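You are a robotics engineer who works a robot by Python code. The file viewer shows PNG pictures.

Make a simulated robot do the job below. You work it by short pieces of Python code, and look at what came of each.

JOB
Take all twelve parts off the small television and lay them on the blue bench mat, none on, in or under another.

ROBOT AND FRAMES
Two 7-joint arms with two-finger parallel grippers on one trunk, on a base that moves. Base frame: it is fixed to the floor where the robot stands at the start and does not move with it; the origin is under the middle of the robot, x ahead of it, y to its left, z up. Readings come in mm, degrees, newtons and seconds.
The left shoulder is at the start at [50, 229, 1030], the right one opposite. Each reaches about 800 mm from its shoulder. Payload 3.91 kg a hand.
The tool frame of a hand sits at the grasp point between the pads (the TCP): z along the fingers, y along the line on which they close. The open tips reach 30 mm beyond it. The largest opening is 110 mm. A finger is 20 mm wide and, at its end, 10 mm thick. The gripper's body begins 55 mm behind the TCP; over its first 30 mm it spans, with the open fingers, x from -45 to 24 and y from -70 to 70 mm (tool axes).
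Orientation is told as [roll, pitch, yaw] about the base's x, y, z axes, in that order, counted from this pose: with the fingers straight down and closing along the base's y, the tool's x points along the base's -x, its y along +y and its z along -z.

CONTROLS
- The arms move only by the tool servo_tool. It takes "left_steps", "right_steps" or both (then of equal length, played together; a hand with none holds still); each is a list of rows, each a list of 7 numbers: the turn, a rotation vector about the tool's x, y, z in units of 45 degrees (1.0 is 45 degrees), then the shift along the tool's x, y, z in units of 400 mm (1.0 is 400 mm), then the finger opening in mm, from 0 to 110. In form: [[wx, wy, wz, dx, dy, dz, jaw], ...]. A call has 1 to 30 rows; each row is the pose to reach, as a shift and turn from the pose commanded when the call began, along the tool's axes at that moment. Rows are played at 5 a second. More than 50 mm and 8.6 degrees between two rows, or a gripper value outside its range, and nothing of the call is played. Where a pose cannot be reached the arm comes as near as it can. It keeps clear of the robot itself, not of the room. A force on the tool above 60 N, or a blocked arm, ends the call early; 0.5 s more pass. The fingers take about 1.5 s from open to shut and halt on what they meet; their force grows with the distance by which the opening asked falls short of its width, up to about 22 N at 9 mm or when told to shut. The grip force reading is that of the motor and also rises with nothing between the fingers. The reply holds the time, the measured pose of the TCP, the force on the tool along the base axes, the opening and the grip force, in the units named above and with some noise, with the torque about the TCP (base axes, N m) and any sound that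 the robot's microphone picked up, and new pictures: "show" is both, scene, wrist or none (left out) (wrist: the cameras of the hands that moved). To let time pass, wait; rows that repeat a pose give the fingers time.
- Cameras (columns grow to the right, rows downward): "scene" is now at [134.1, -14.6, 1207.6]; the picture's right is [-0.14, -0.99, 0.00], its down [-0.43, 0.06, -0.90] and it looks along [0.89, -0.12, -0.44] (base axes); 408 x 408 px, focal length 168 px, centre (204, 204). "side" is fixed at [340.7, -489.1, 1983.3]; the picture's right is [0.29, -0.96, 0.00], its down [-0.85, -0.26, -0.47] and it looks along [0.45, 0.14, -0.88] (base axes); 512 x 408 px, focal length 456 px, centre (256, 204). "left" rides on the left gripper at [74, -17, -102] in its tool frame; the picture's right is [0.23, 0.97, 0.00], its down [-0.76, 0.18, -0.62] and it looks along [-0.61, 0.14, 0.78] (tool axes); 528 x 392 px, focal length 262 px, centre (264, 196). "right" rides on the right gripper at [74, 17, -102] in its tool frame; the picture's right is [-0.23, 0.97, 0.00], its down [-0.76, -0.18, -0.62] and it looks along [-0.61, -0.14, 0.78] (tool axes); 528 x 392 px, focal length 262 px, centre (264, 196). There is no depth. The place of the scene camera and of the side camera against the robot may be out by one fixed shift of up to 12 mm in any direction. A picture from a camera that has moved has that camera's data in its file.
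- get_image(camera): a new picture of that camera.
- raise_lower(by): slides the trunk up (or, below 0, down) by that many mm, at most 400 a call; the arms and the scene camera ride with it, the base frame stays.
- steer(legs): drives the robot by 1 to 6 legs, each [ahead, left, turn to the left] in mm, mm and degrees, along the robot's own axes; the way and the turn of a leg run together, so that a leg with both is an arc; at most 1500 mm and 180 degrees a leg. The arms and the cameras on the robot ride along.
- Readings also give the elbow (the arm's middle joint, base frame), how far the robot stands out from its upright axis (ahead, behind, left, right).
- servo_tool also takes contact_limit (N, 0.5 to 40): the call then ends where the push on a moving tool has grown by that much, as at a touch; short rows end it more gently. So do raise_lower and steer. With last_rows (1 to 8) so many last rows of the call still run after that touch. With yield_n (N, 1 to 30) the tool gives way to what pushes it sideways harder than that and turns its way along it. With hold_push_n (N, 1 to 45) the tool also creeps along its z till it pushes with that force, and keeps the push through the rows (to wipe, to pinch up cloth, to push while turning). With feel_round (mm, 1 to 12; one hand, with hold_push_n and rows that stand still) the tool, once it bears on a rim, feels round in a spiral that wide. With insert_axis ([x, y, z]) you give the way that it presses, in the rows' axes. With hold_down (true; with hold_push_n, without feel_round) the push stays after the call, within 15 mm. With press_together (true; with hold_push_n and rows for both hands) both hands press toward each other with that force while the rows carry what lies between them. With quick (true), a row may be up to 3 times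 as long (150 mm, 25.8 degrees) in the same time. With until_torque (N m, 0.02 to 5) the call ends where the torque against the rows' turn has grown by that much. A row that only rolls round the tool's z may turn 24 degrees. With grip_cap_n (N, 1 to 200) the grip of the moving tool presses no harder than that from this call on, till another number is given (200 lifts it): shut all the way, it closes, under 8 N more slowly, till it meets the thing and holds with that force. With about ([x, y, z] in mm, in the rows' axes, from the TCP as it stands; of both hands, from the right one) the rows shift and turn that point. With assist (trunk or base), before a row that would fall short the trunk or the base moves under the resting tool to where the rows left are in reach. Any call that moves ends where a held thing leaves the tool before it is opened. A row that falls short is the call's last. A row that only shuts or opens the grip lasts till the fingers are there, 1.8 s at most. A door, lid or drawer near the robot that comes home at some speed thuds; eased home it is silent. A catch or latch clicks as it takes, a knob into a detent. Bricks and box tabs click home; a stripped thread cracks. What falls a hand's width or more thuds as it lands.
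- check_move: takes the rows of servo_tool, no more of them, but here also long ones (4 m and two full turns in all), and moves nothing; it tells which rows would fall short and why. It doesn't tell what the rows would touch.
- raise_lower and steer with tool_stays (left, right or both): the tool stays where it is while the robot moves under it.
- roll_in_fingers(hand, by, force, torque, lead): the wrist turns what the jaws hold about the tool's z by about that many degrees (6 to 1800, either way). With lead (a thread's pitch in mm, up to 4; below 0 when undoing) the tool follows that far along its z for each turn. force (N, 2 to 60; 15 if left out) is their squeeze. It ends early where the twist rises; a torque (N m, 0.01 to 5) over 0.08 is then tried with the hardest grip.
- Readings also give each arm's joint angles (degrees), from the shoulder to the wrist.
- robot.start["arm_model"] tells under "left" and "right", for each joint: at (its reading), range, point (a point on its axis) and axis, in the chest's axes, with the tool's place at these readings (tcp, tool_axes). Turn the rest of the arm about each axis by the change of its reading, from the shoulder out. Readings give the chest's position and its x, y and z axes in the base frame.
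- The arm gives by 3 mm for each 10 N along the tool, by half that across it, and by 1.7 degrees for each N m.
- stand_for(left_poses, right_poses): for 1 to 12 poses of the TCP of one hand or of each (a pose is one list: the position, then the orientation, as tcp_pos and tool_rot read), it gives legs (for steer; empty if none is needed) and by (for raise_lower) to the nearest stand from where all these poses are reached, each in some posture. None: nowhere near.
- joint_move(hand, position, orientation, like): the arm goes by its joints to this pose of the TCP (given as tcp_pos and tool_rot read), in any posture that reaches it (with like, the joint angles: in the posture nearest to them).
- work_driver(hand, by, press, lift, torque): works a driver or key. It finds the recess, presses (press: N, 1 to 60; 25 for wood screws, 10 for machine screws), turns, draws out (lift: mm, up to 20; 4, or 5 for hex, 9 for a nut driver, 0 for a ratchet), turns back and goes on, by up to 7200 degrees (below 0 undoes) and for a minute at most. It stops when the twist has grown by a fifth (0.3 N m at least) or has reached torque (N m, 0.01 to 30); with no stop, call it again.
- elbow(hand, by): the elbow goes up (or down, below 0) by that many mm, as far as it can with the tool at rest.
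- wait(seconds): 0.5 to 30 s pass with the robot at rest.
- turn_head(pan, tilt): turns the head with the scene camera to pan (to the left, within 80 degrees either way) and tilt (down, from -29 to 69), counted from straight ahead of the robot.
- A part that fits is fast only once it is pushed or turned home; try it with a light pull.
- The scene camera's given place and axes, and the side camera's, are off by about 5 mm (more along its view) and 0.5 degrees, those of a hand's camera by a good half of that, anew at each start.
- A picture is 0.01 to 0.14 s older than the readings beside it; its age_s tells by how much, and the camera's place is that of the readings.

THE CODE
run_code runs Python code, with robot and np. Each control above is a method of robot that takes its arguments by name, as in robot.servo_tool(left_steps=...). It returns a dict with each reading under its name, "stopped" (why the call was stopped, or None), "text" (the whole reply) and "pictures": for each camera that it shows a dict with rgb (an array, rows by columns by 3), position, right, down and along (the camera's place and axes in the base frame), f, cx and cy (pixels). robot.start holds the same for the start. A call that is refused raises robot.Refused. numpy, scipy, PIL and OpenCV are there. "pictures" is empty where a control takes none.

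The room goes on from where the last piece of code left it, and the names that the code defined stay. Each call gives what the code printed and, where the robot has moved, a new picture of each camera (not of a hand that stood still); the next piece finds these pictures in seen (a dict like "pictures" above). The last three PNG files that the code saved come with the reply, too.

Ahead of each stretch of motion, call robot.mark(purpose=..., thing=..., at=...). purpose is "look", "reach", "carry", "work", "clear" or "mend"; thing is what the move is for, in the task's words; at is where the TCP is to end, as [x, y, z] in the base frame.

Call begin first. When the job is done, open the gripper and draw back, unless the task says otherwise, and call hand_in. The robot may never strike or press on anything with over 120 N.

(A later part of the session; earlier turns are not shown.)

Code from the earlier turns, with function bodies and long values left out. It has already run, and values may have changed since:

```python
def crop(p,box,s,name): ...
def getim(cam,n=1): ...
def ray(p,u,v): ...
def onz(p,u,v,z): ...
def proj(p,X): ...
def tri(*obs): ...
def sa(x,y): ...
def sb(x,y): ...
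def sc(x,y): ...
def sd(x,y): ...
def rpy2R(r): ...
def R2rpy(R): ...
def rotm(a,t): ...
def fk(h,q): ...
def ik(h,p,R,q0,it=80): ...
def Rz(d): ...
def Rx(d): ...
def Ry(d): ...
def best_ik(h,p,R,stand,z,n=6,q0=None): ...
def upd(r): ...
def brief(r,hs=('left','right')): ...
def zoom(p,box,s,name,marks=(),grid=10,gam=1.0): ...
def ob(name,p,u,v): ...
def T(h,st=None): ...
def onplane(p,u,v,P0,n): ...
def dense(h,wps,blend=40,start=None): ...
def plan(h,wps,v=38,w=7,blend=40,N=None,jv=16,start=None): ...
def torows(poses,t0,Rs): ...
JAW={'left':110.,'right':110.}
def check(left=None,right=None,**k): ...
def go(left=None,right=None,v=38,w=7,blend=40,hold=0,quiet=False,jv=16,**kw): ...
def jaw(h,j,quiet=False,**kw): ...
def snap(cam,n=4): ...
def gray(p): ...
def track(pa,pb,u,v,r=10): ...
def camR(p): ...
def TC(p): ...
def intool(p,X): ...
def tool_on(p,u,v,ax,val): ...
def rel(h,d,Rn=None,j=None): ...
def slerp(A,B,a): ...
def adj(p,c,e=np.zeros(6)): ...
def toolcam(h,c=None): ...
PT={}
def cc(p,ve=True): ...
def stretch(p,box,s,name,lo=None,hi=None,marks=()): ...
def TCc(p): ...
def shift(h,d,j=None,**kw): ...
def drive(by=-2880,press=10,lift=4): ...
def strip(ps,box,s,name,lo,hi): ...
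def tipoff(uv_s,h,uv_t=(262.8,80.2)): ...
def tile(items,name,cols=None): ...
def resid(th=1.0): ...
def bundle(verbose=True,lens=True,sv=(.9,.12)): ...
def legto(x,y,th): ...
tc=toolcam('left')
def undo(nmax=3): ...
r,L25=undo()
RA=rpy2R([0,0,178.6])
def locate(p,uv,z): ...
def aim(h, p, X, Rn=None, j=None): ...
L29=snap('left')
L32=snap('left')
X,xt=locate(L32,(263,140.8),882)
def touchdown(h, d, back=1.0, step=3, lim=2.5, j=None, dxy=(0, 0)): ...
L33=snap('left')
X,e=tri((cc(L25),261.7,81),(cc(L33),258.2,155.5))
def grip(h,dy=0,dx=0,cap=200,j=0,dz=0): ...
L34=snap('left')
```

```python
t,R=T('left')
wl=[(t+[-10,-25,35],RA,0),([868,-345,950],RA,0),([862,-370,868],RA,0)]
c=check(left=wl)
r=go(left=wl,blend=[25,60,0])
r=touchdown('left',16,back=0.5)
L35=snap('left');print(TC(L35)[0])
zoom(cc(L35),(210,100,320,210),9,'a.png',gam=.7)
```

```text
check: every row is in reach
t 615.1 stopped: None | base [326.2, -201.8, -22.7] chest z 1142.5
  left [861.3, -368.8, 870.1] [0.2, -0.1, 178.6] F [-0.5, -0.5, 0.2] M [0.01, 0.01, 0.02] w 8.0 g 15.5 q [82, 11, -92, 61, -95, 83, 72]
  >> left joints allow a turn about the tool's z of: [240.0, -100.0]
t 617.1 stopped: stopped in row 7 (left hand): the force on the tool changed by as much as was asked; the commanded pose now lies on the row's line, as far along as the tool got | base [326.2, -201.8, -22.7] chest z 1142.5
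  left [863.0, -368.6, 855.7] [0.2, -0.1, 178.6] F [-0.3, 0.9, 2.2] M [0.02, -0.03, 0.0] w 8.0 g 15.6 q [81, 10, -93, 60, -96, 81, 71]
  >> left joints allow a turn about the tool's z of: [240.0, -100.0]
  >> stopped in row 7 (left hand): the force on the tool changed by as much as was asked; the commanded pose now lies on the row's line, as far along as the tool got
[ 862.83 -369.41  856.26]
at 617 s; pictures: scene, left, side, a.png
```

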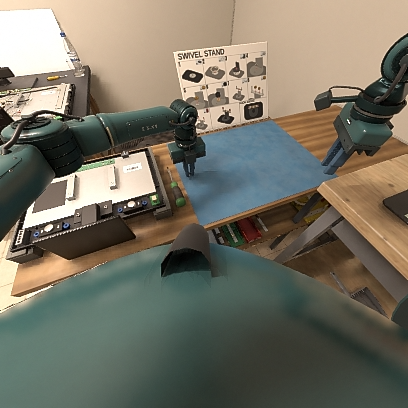

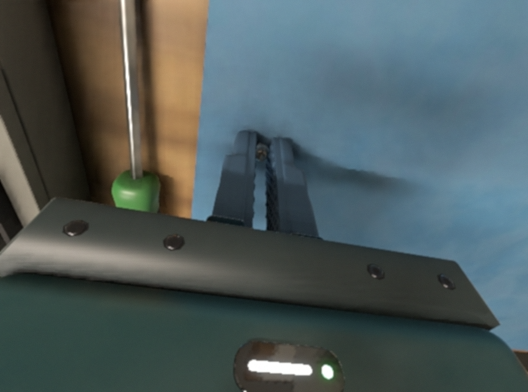

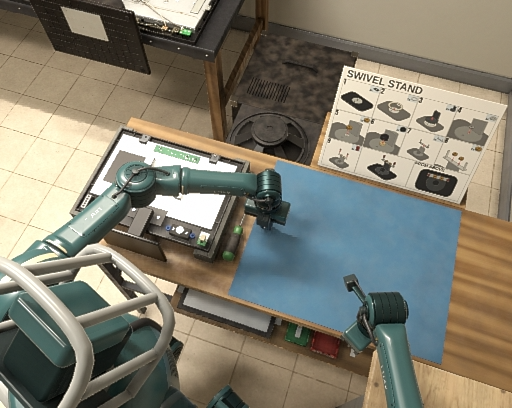

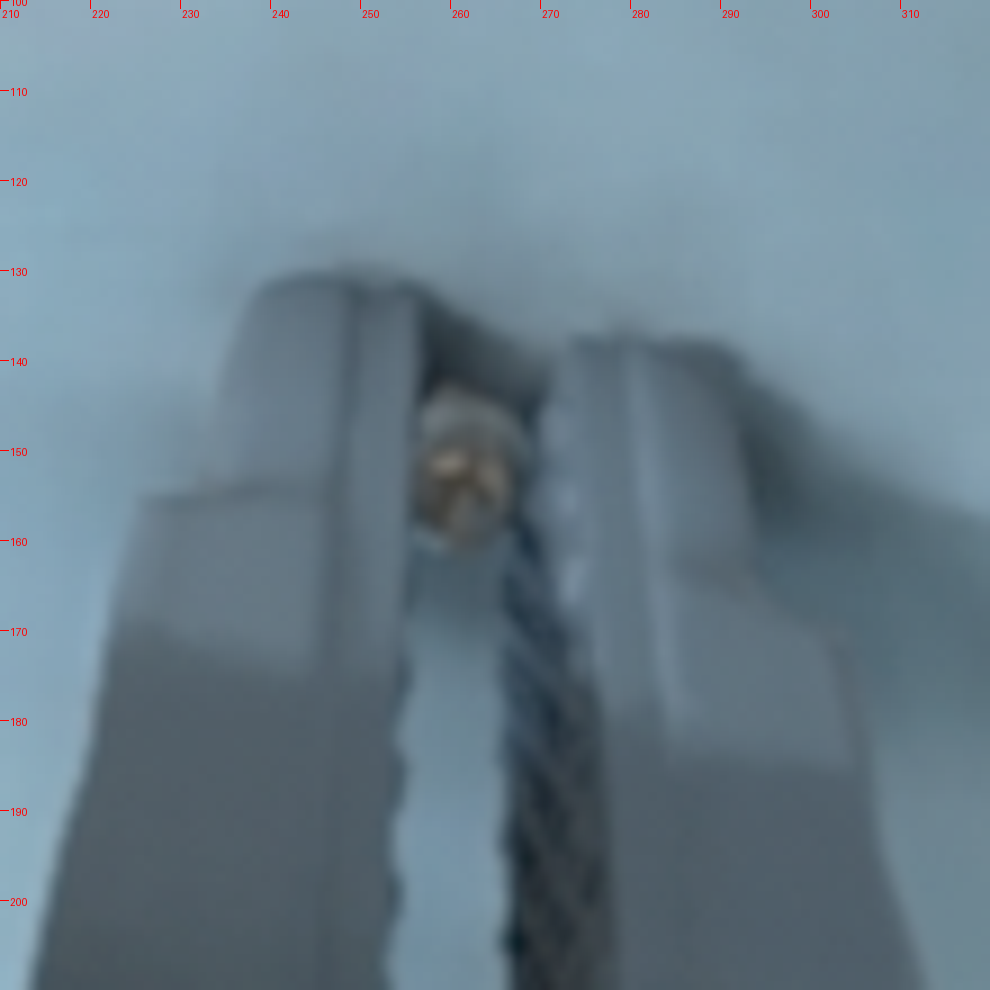

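```python
robot.mark(purpose='clear',thing='clip screw (left)',at=[862,-368,900])
r=jaw('left',18,quiet=True)
L36=snap('left',2)
robot.mark(purpose='reach',thing='clip screw (right)',at=[1011,-170,905])
t,R=T('left')
wl=[(t+[0,0,85],RA,18),([1005,-178,952],RA,18),([1011,-170,922],RA,18)]
c=check(left=wl)
r=go(left=wl,blend=[40,30,0])
L37=snap('left')
zoom(cc(L37),(210,90,320,200),9,'a.png',gam=.8,marks=[[1011,-170,880.5]])
zoom(cc(L36),(210,100,320,210),5,'b.png',gam=.7)
```

```text
check: every row is in reach
t 620.5 stopped: None | base [326.2, -201.8, -22.7] chest z 1142.5
  left [1010.7, -167.9, 921.2] [-0.2, 0.0, 178.7] F [0.2, -0.7, 0.3] M [-0.01, -0.02, -0.02] w 18.2 g 0.2 q [86, 30, -89, 48, -92, 88, 39]
  >> left joints allow a turn about the tool's z of: [210.0, -130.0]
at 621 s; pictures: scene, left, side, a.png, b.png
```

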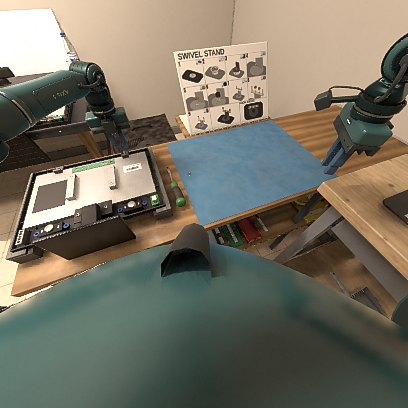

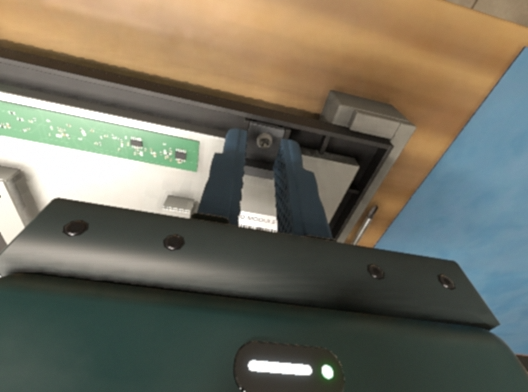

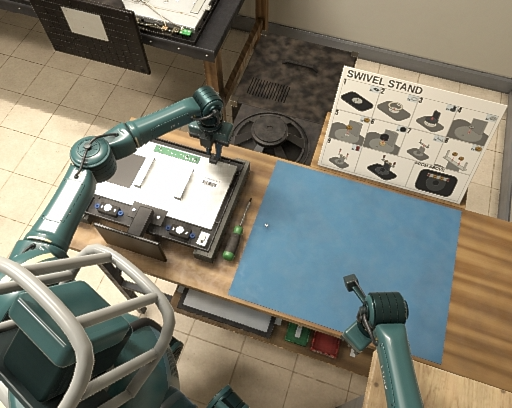

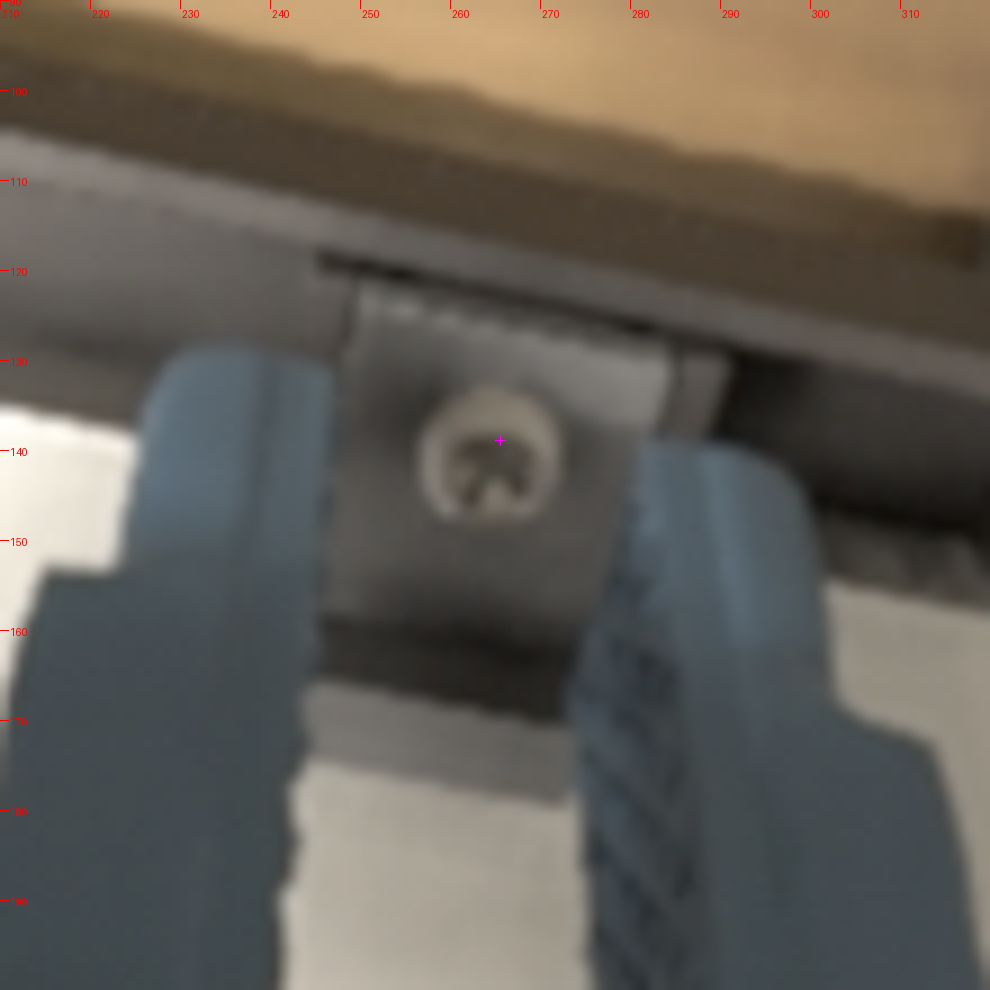

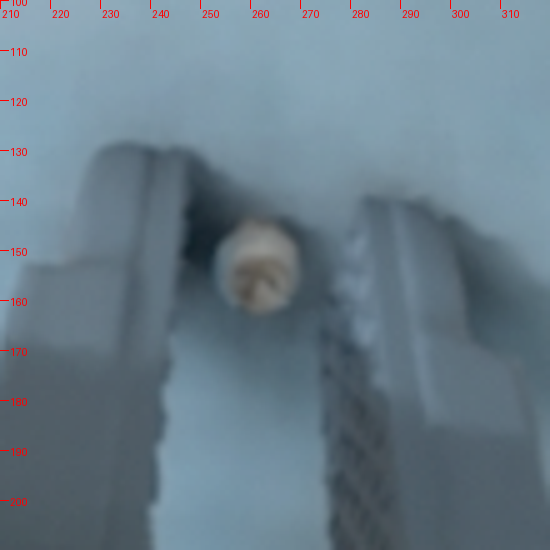

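```python
X,xt=locate(L37,(264.6,142.3),880.5);print(X,xt,TC(L37)[0])
r=touchdown('left',17.5,back=0,dxy=(xt[0],xt[1]))
L38=snap('left',3);print(TC(L38)[0])
zoom(cc(L38),(210,110,320,220),7,'a.png',gam=.7,marks=[X])
```

```text
[1008.72 -169.87  880.5 ] [-0.3   2.25 41.37] [1009.19 -167.73  921.88]
t 622.1 stopped: None | base [326.2, -201.8, -22.7] chest z 1142.5
  left [1010.6, -172.0, 905.1] [-0.2, 0.0, 178.7] F [-0.2, -0.3, 0.1] M [0.0, 0.01, 0.0] w 18.1 g 0.1 q [85, 29, -89, 47, -92, 86, 39]
  >> left joints allow a turn about the tool's z of: [210.0, -130.0]
[1010.12 -171.38  905.58]
at 622 s; pictures: scene, left, side, a.png
```

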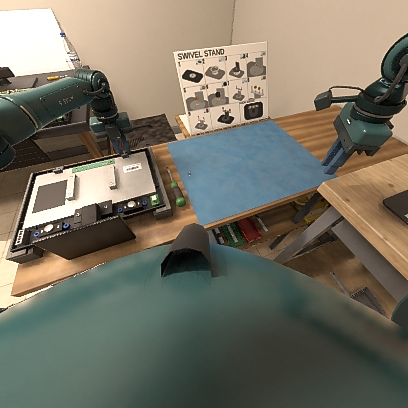

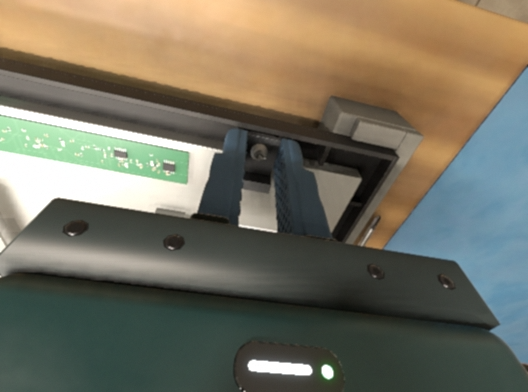

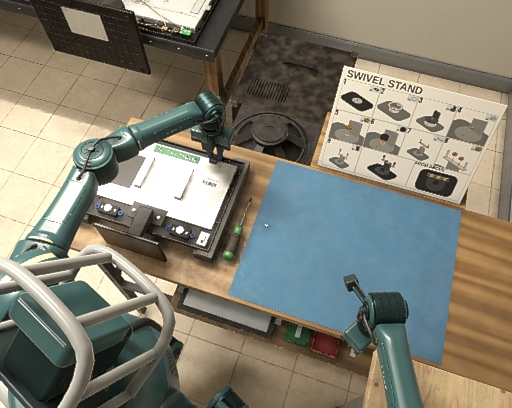

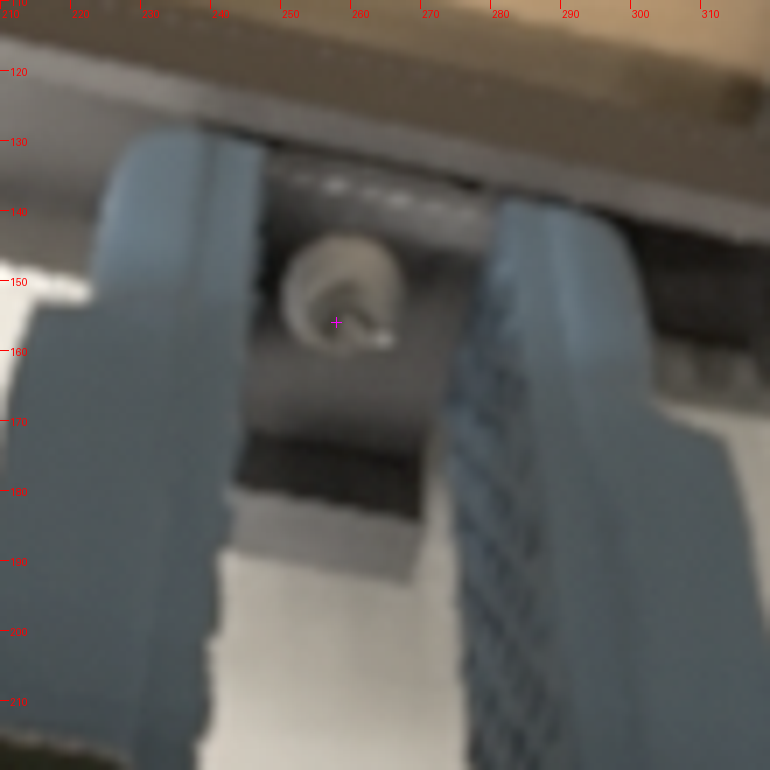

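```python
r=grip('left',dy=-0.6,cap=12)
robot.mark(purpose='carry',thing='clip screw (right)',at=[860,-405,856])
r=go(left=[rel('left',[0,0,-12])],v=4,contact_limit=7)
L39=snap('left',2);zoom(cc(L39),(210,100,320,210),6,'a.png',gam=.7)
if not r['stopped'] and 6<r['left_grip_width']<10:
    t,R=T('left')
    r=go(left=[(t+[-5,-10,35],RA,0),([866,-390,945],RA,0),([860,-405,864],RA,0)],blend=[25,55,0])
    r=touchdown('left',11,back=0)
    L40=snap('left',2);zoom(cc(L40),(150,90,330,210),5,'b.png',gam=.7)
```

```text
t 623.0 stopped: None | base [326.2, -201.8, -22.7] chest z 1142.5
  left [1009.1, -170.5, 904.6] [-0.2, 0.0, 178.7] F [0.3, 0.2, -1.2] M [0.02, 0.01, 0.0] w 8.1 g 15.1 q [85, 29, -89, 47, -92, 86, 39]
  >> left joints allow a turn about the tool's z of: [210.0, -130.0]
t 624.4 stopped: None | base [326.2, -201.8, -22.7] chest z 1142.5
  left [1010.0, -170.2, 918.5] [-0.2, 0.0, 178.7] F [-0.1, 0.0, 0.1] M [-0.04, -0.01, -0.02] w 8.4 g 14.7 q [86, 30, -89, 48, -92, 87, 40]
  >> left joints allow a turn about the tool's z of: [210.0, -130.0]
t 627.2 stopped: None | base [326.2, -201.8, -22.7] chest z 1142.5
  left [859.8, -405.4, 862.7] [0.1, 0.0, 178.6] F [-0.1, -0.2, -0.1] M [0.0, -0.02, -0.02] w 8.4 g 14.2 q [81, 3, -92, 50, -96, 82, 69]
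  >> left joints allow a turn about the tool's z of: [240.0, -100.0]
t 628.6 stopped: stopped in row 4 (left hand): the force on the tool changed by as much as was asked; the commanded pose now lies on the row's line, as far along as the tool got | base [326.2, -201.8, -22.7] chest z 1142.4
  left [861.2, -406.1, 855.9] [0.1, 0.1, 178.6] F [0.5, -0.1, 0.1] M [-0.02, 0.02, 0.01] w 8.4 g 15.1 q [80, 2, -92, 49, -96, 82, 68]
  >> left joints allow a turn about the tool's z of: [240.0, -100.0]
  >> stopped in row 4 (left hand): the force on the tool changed by as much as was asked; the commanded pose now lies on the row's line, as far along as the tool got
at 629 s; pictures: scene, left, side, a.png, b.png
```

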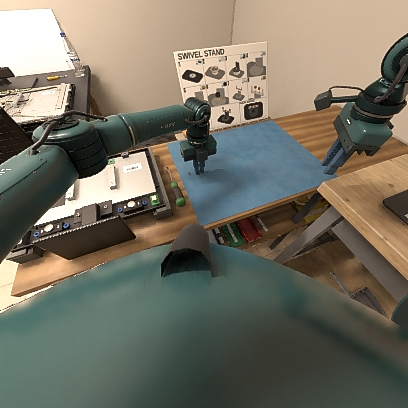

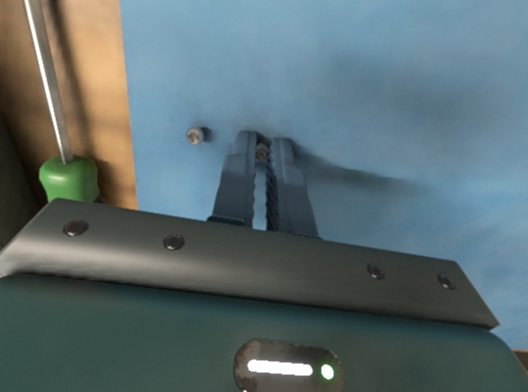

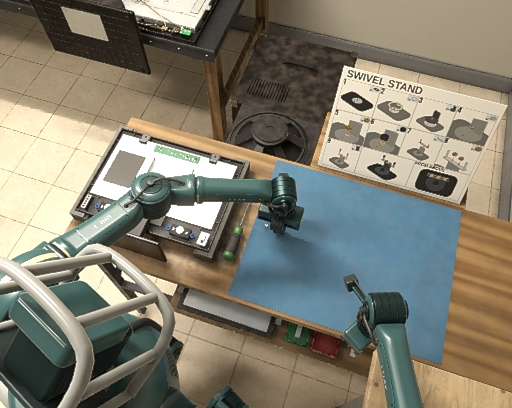

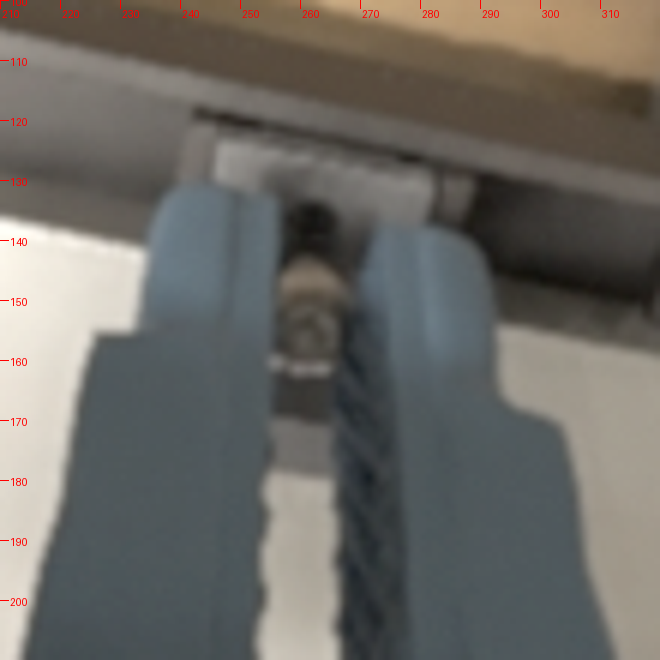

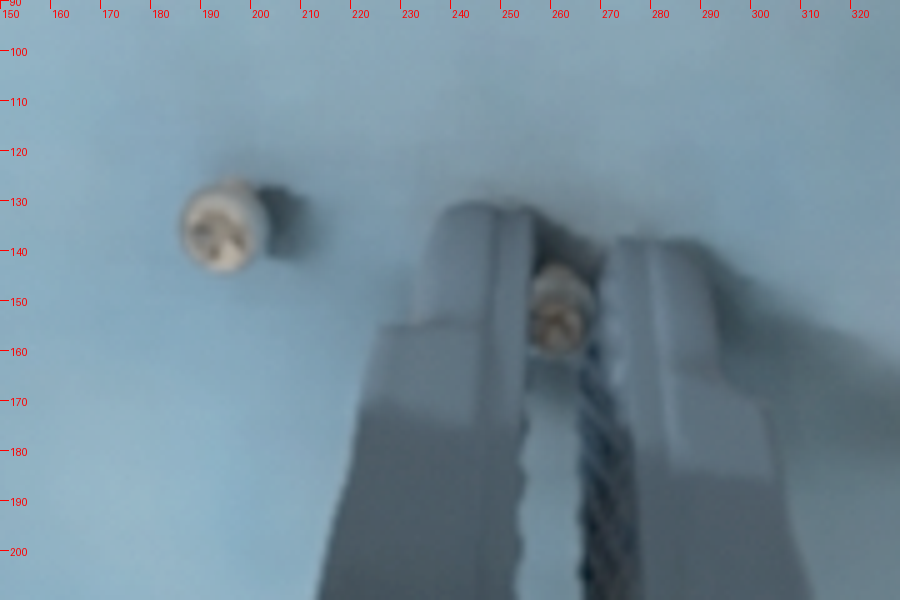

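```python
robot.mark(purpose='clear',thing='clip screw (right)',at=[861,-406,900])
r=jaw('left',18,quiet=True)
robot.mark(purpose='reach',thing='panel clip (right)',at=[991,-169,905])
t,R=T('left')
r=go(left=[(t+[0,0,85],RA,18),([986,-178,952],RA,34),([991,-169.5,925],RA,34)],blend=[40,30,0])
L41=snap('left')
zoom(cc(L41),(200,70,330,200),8,'a.png',gam=.8,marks=[PT['ctR1'],PT['ctR2']])
```

```text
t 632.2 stopped: None | base [326.2, -201.8, -22.7] chest z 1142.5
  left [988.0, -167.7, 925.8] [-0.3, -0.3, 178.6] F [-0.5, 0.9, -0.7] M [0.01, -0.01, 0.04] w 33.0 g 0.0 q [86, 34, -88, 58, -93, 88, 45]
  >> left joints allow a turn about the tool's z of: [210.0, -120.0]
at 632 s; pictures: scene, left, side, a.png
```

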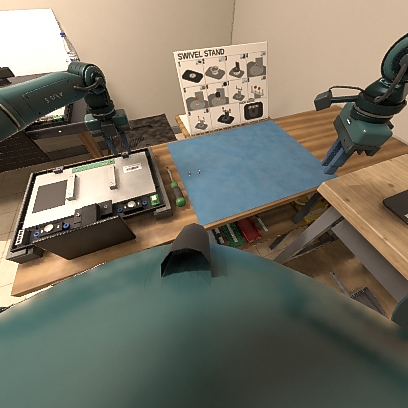

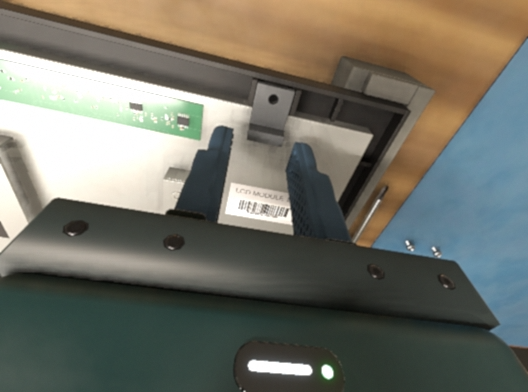

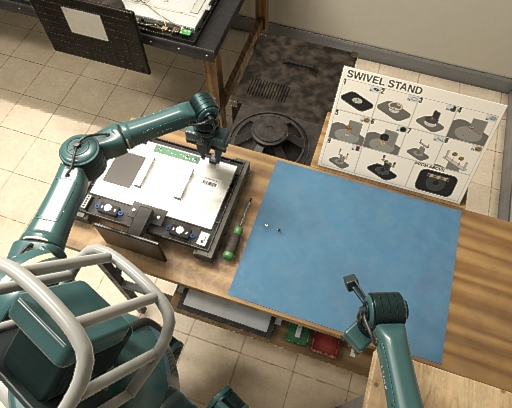

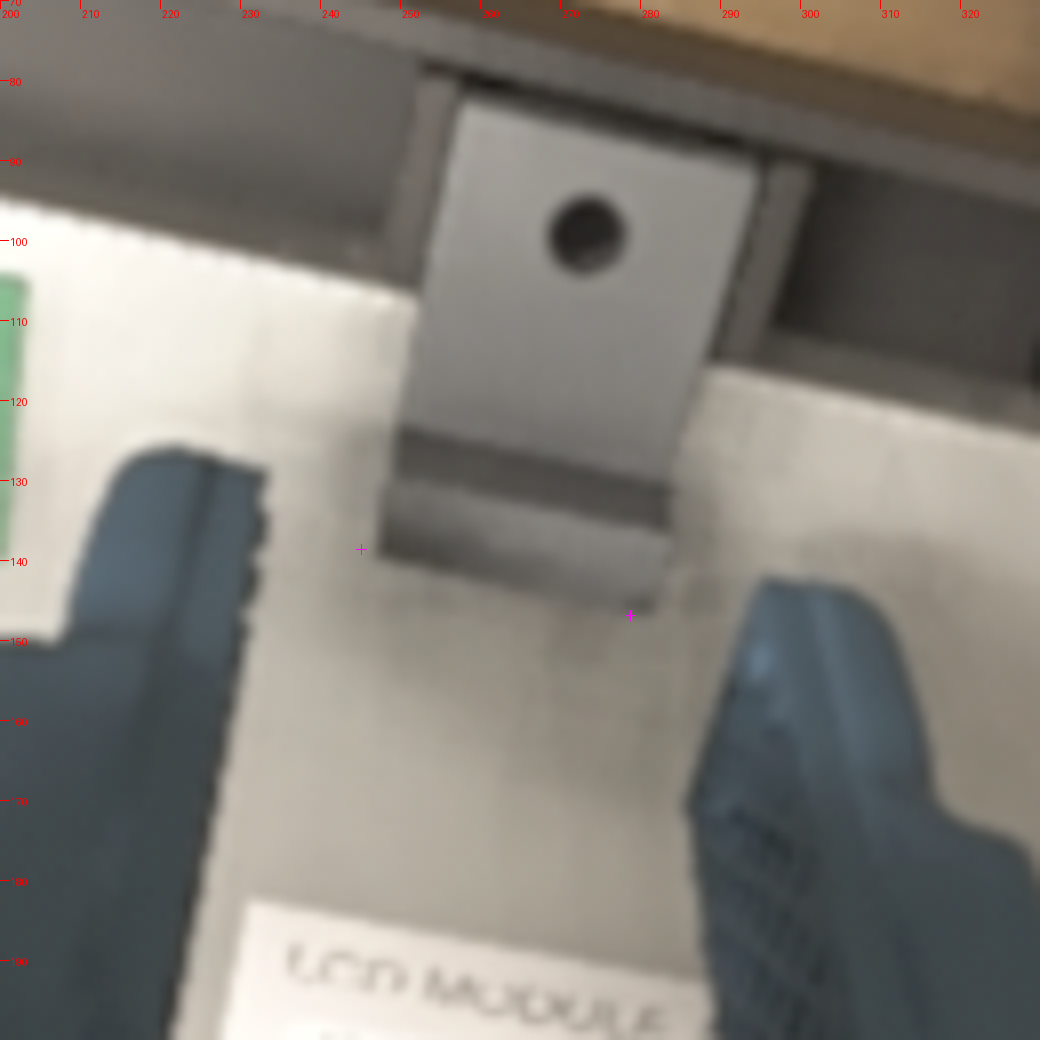

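```python
X,xt=locate(L41,(265.6,138),883.5);print(X,xt,TC(L41)[0])
d=TC(L41)[0][2]-905
r=touchdown('left',d,back=0,dxy=(xt[0]*.8,xt[1]*.7),step=5,lim=3)
r=grip('left',cap=12)
robot.mark(purpose='carry',thing='panel clip (right)',at=[795,-372,853])
r=go(left=[rel('left',[0,0,-14])],v=5,contact_limit=8)
L42=snap('left',3);zoom(cc(L42),(200,70,330,200),7,'a.png',gam=.8)
```

```text
[ 990.84 -171.12  883.5 ] [ 2.55  2.21 41.53] [ 988.52 -169.03  925.05]
t 633.7 stopped: None | base [326.2, -201.8, -22.7] chest z 1142.5
  left [991.2, -170.2, 905.0] [-0.3, -0.3, 178.6] F [0.1, -0.2, 0.2] M [0.0, 0.0, 0.0] w 33.0 g 0.1 q [84, 33, -88, 56, -93, 86, 44]
  >> left joints allow a turn about the tool's z of: [210.0, -120.0]
t 634.9 stopped: None | base [326.2, -201.8, -22.7] chest z 1142.5
  left [992.5, -169.9, 906.0] [-0.3, -0.3, 178.6] F [0.3, -0.8, 0.7] M [-0.02, 0.01, -0.04] w 21.1 g 10.5 q [84, 33, -88, 56, -93, 86, 44]
  >> left joints allow a turn about the tool's z of: [210.0, -120.0]
t 636.5 stopped: None | base [326.2, -201.8, -22.7] chest z 1142.5
  left [991.7, -171.6, 920.1] [-0.2, -0.3, 178.6] F [0.4, 0.5, 0.4] M [-0.01, 0.0, -0.01] w 21.0 g 10.6 q [86, 33, -88, 56, -93, 88, 44]
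  >> left joints allow a turn about the tool's z of: [210.0, -120.0]
at 637 s; pictures: scene, left, side, a.png
```

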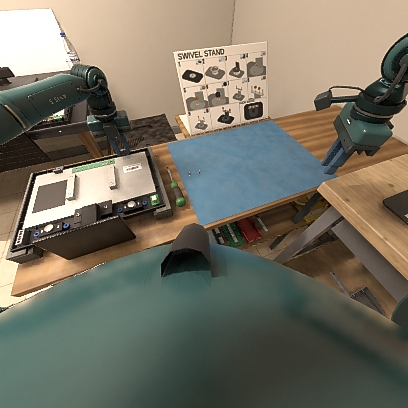

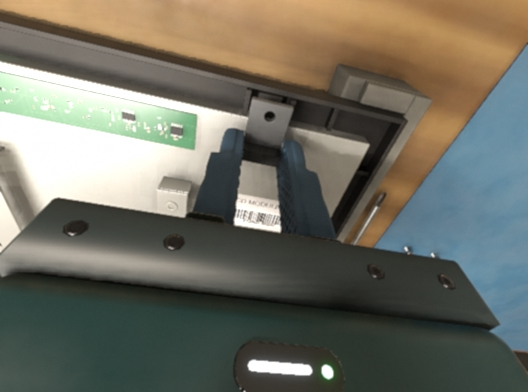

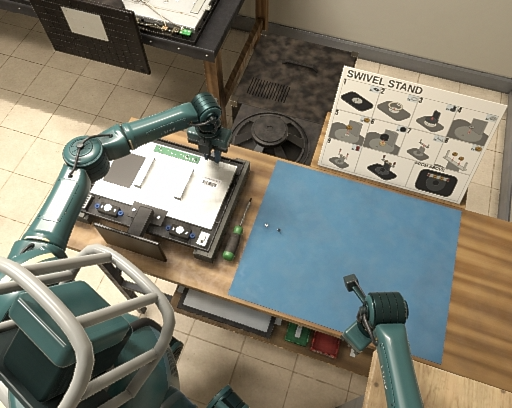

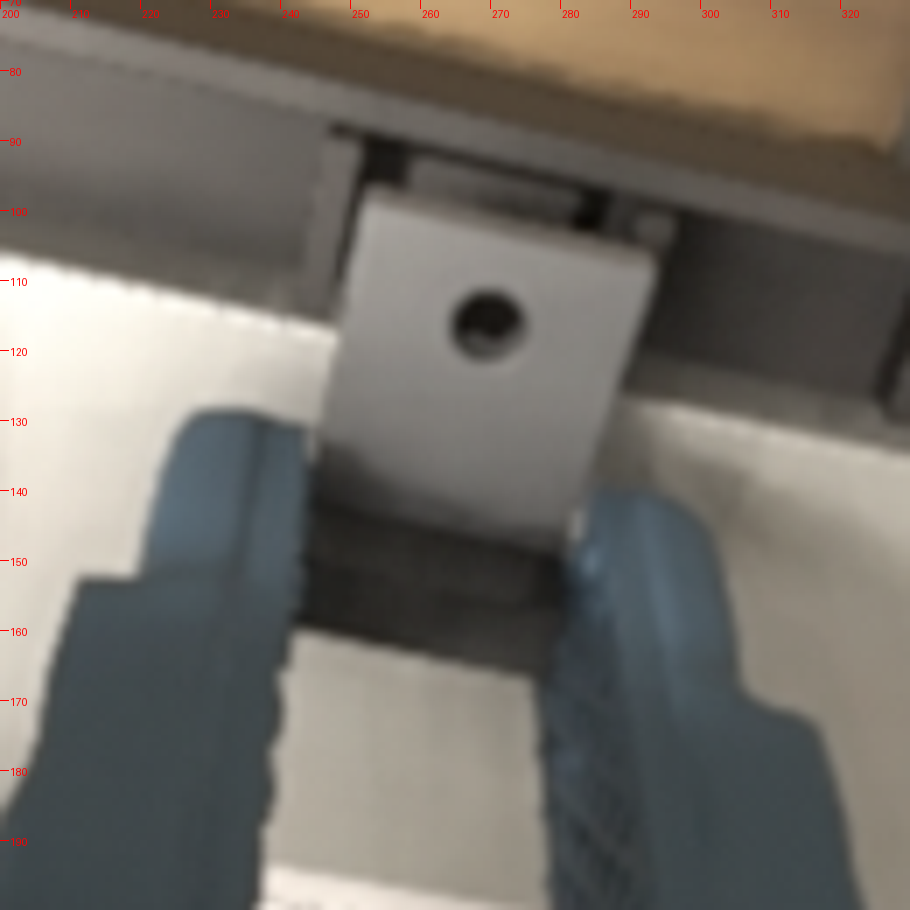

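```python
t,R=T('left')
r=go(left=[(t+[-8,-8,35],RA,0),([798,-358,945],RA,0),([790,-368,862],RA,0)],blend=[25,55,0],quiet=True)
r=touchdown('left',12,back=0)
L43=snap('left',2);zoom(cc(L43),(150,0,380,210),4,'b.png',gam=.7)
assert r['stopped']
robot.mark(purpose='clear',thing='panel clip (right)',at=[790,-368,900])
r=jaw('left',32,quiet=True)
robot.mark(purpose='reach',thing='panel clip (left)',at=[997,51,905])
t,R=T('left')
r=go(left=[(t+[0,0,95],RA,33),([990,38,957],RA,34),([997,50.5,925],RA,34)],blend=[45,30,0])
L44=snap('left')
zoom(cc(L44),(200,70,330,200),8,'a.png',gam=.8)
```

```text
t 640.5 stopped: stopped in row 3 (left hand): the force on the tool changed by as much as was asked; the commanded pose now lies on the row's line, as far along as the tool got | base [326.2, -201.8, -22.7] chest z 1146.9
  left [789.2, -367.8, 856.9] [0.3, 0.3, 178.5] F [-0.2, 0.8, 0.8] M [0.02, 0.01, 0.0] w 21.0 g 10.7 q [79, 14, -92, 79, -100, 82, 87]
  >> left joints allow a turn about the tool's z of: [250.0, -90.0]
  >> stopped in row 3 (left hand): the force on the tool changed by as much as was asked; the commanded pose now lies on the row's line, as far along as the tool got
t 645.3 stopped: None | base [326.2, -201.8, -22.7] chest z 1145.8
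  left [1000.7, 50.0, 926.6] [-0.1, -0.1, 178.5] F [0.7, 0.0, 0.3] M [0.03, 0.03, -0.02] w 33.3 g 0.1 q [84, 59, -86, 62, -92, 88, 24]
  >> left joints allow a turn about the tool's z of: [190.0, -140.0]
at 645 s; pictures: scene, left, side, b.png, a.png
```

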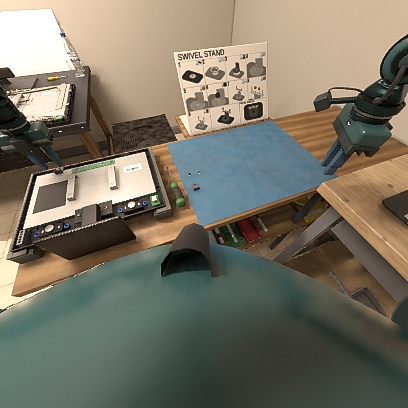

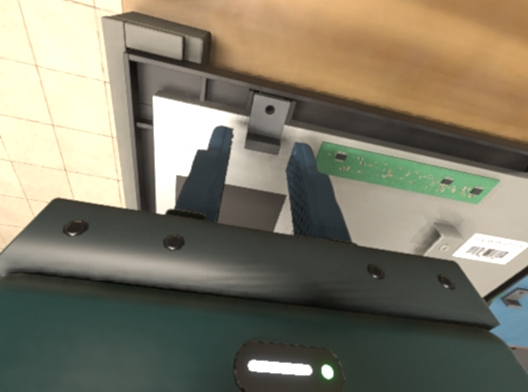

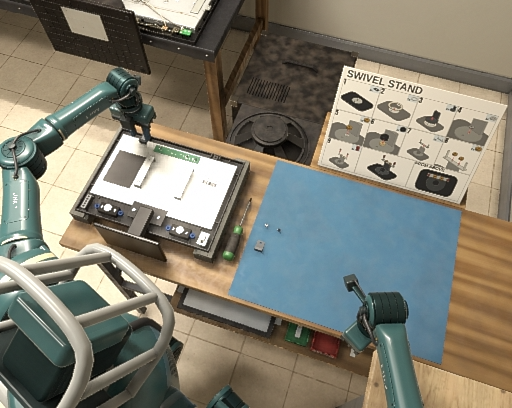

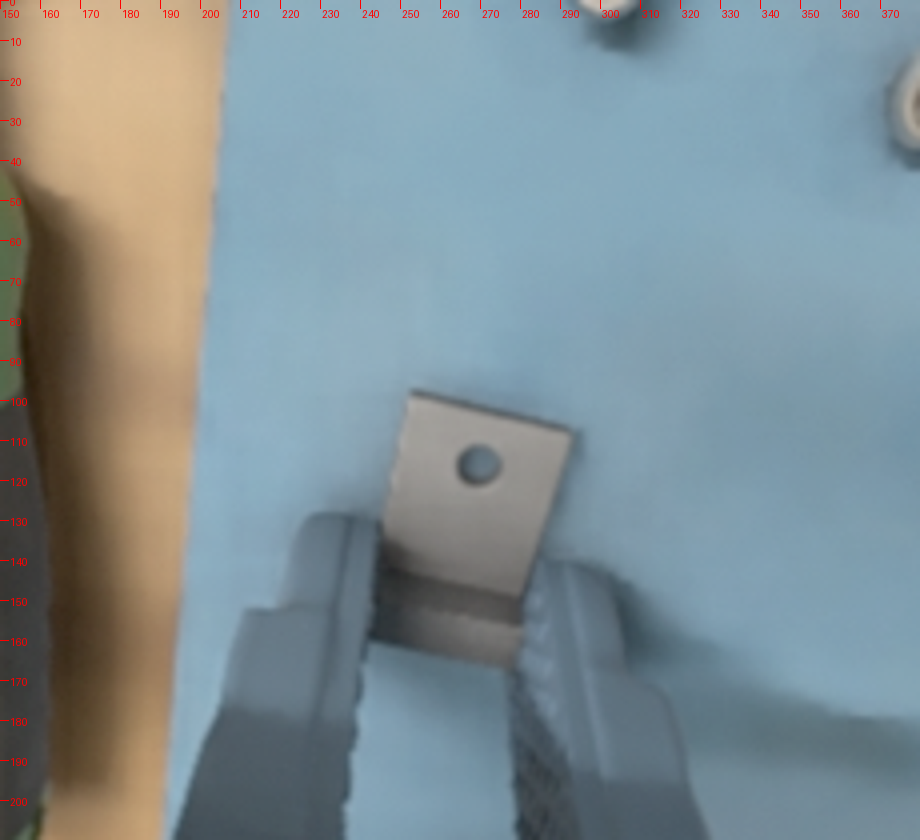

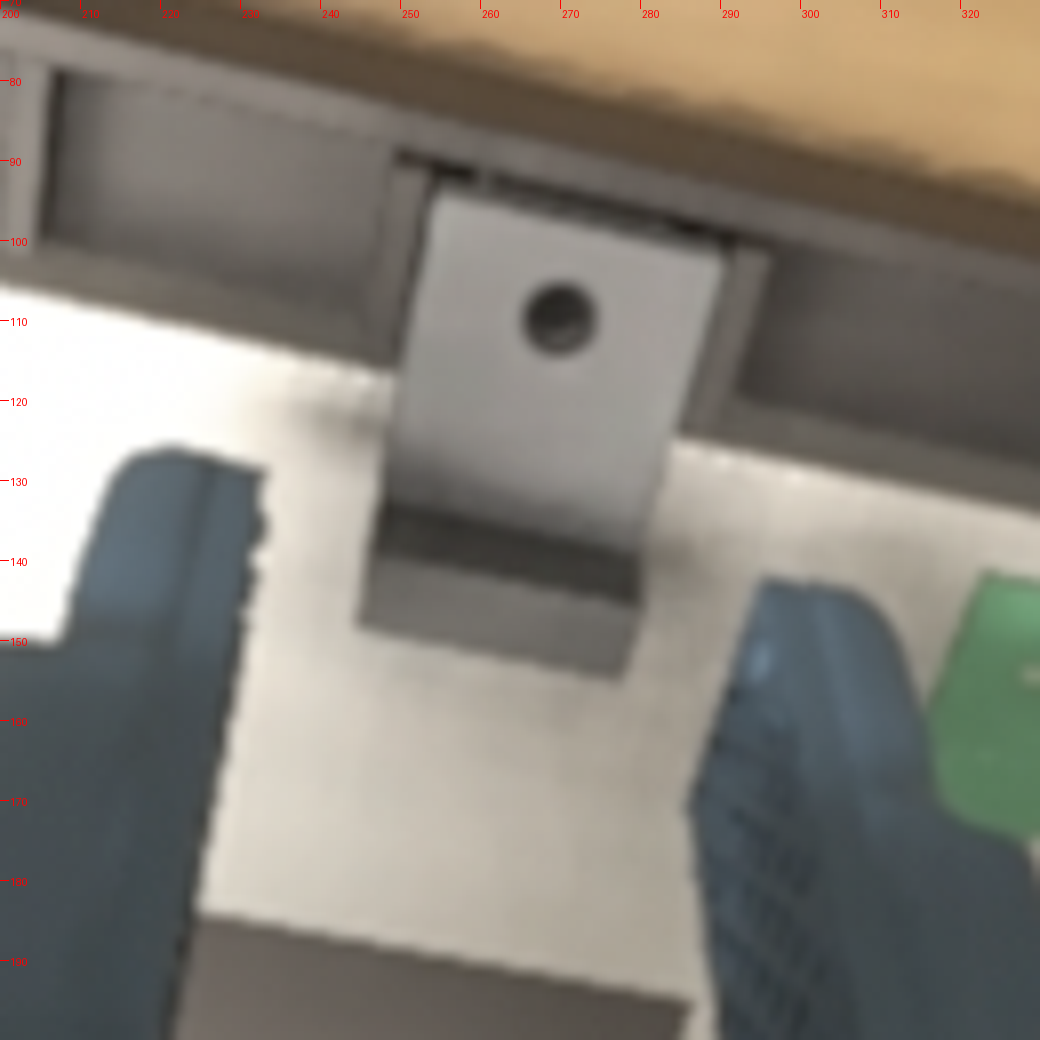

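```python
X,xt=locate(L44,(262.4,147),883.5);print(X,xt,TC(L44)[0])
d=TC(L44)[0][2]-905
r=touchdown('left',d,back=0,dxy=(xt[0]*.8,xt[1]*.7),step=5,lim=3)
r=grip('left',cap=12)
robot.mark(purpose='carry',thing='panel clip (left)',at=[790,-415,856])
r=go(left=[rel('left',[0,0,-10])],v=5,contact_limit=8)
assert not r['stopped'] and 19<r['left_grip_width']<23
t,R=T('left')
r=go(left=[(t+[-8,-12,38],RA,0),([800,-395,945],RA,0),([790,-415,863],RA,0)],blend=[25,55,0],quiet=True)
r=touchdown('left',12,back=0)
L45=snap('left',2);zoom(cc(L45),(120,0,380,210),4,'b.png',gam=.7)
```

```text
[994.54  50.18 883.5 ] [-4.52  1.82 42.92] [999.34  51.85 926.39]
t 646.7 stopped: None | base [326.2, -201.8, -22.7] chest z 1145.8
  left [994.2, 50.0, 902.6] [-0.1, 0.0, 178.4] F [0.1, 0.0, -0.1] M [0.01, -0.02, 0.03] w 33.3 g 0.0 q [82, 60, -87, 64, -92, 85, 25]
  >> left joints allow a turn about the tool's z of: [190.0, -140.0]
t 647.7 stopped: None | base [326.2, -201.8, -22.7] chest z 1145.8
  left [994.1, 50.0, 902.6] [-0.1, 0.0, 178.4] F [-0.5, -0.1, 0.6] M [0.01, 0.0, 0.0] w 21.7 g 11.2 q [82, 60, -87, 64, -92, 85, 25]
  >> left joints allow a turn about the tool's z of: [190.0, -140.0]
t 649.0 stopped: None | base [326.2, -201.8, -22.7] chest z 1145.8
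  left [994.9, 50.0, 912.3] [-0.1, 0.0, 178.4] F [0.8, -0.1, -0.4] M [-0.01, 0.02, -0.01] w 21.6 g 10.8 q [83, 60, -86, 64, -92, 86, 25]
  >> left joints allow a turn about the tool's z of: [190.0, -140.0]
t 654.6 stopped: stopped in row 4 (left hand): the force on the tool changed by as much as was asked; the commanded pose now lies on the row's line, as far along as the tool got | base [326.2, -201.8, -22.7] chest z 1146.9
  left [792.0, -415.8, 854.6] [-0.1, 0.0, 178.4] F [0.0, -0.4, 0.3] M [0.02, -0.01, -0.02] w 21.6 g 10.9 q [78, 4, -92, 65, -99, 83, 83]
  >> left joints allow a turn about the tool's z of: [250.0, -90.0]
  >> stopped in row 4 (left hand): the force on the tool changed by as much as was asked; the commanded pose now lies on the row's line, as far along as the tool got
at 655 s; pictures: scene, left, side, b.png
```

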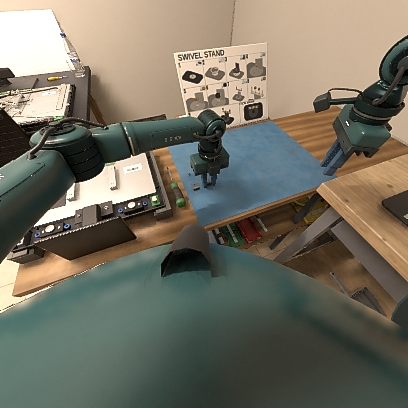

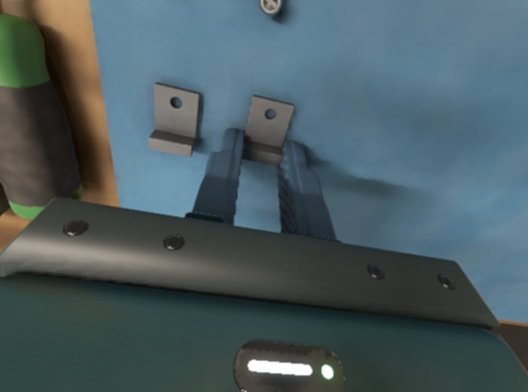

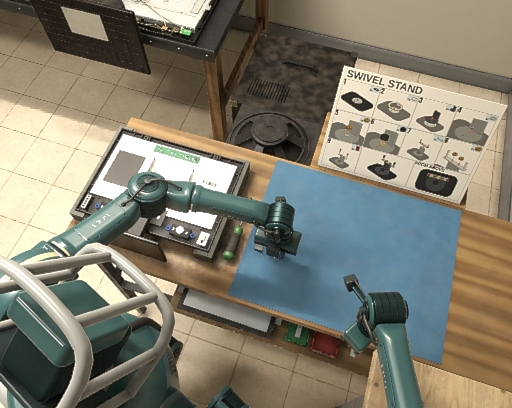

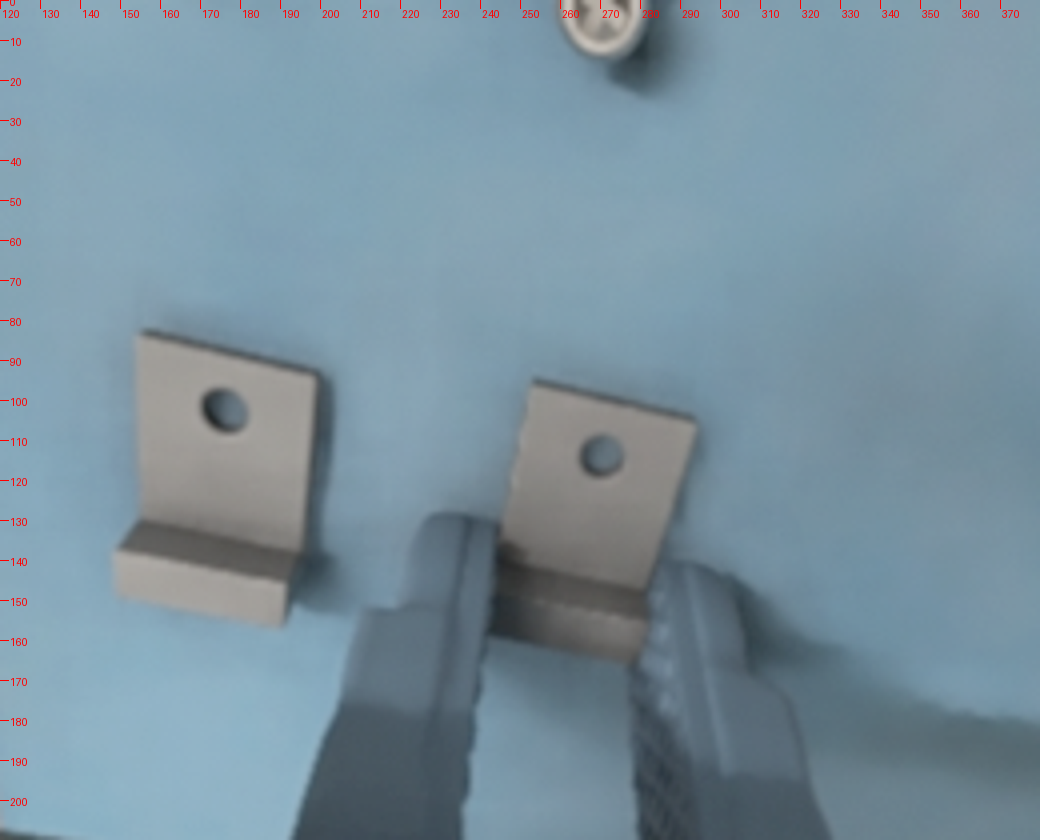

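```python
robot.mark(purpose='clear',thing='panel clip (left)',at=[792,-416,900])
r=jaw('left',31,quiet=True)
robot.mark(purpose='reach',thing='key board',at=[767,115,900])
t,R=T('left')
wl=[(t+[0,0,110],RA,31),([775,100,972],RA,26),([767.5,115.5,935],RA,26)]
c=check(left=wl,blend=[55,35,0])
if 'every row' in c['text']:
    r=go(left=wl,blend=[55,35,0])
    L46=snap('left')
    zoom(cc(L46),(190,50,350,210),7,'a.png',gam=.7,marks=[PT['k1'],PT['k3'],PT['k5']])
```

```text
check: every row is in reach
t 659.6 stopped: None | base [326.2, -201.8, -22.7] chest z 1142.5
  left [768.5, 115.9, 936.2] [-0.1, 0.1, 178.2] F [0.7, 0.3, 0.3] M [-0.02, 0.01, 0.01] w 26.0 g 0.1 q [80, 104, -85, 122, -90, 85, 39]
  >> left joints allow a turn about the tool's z of: [210.0, -130.0]
at 660 s; pictures: scene, left, side, a.png
```

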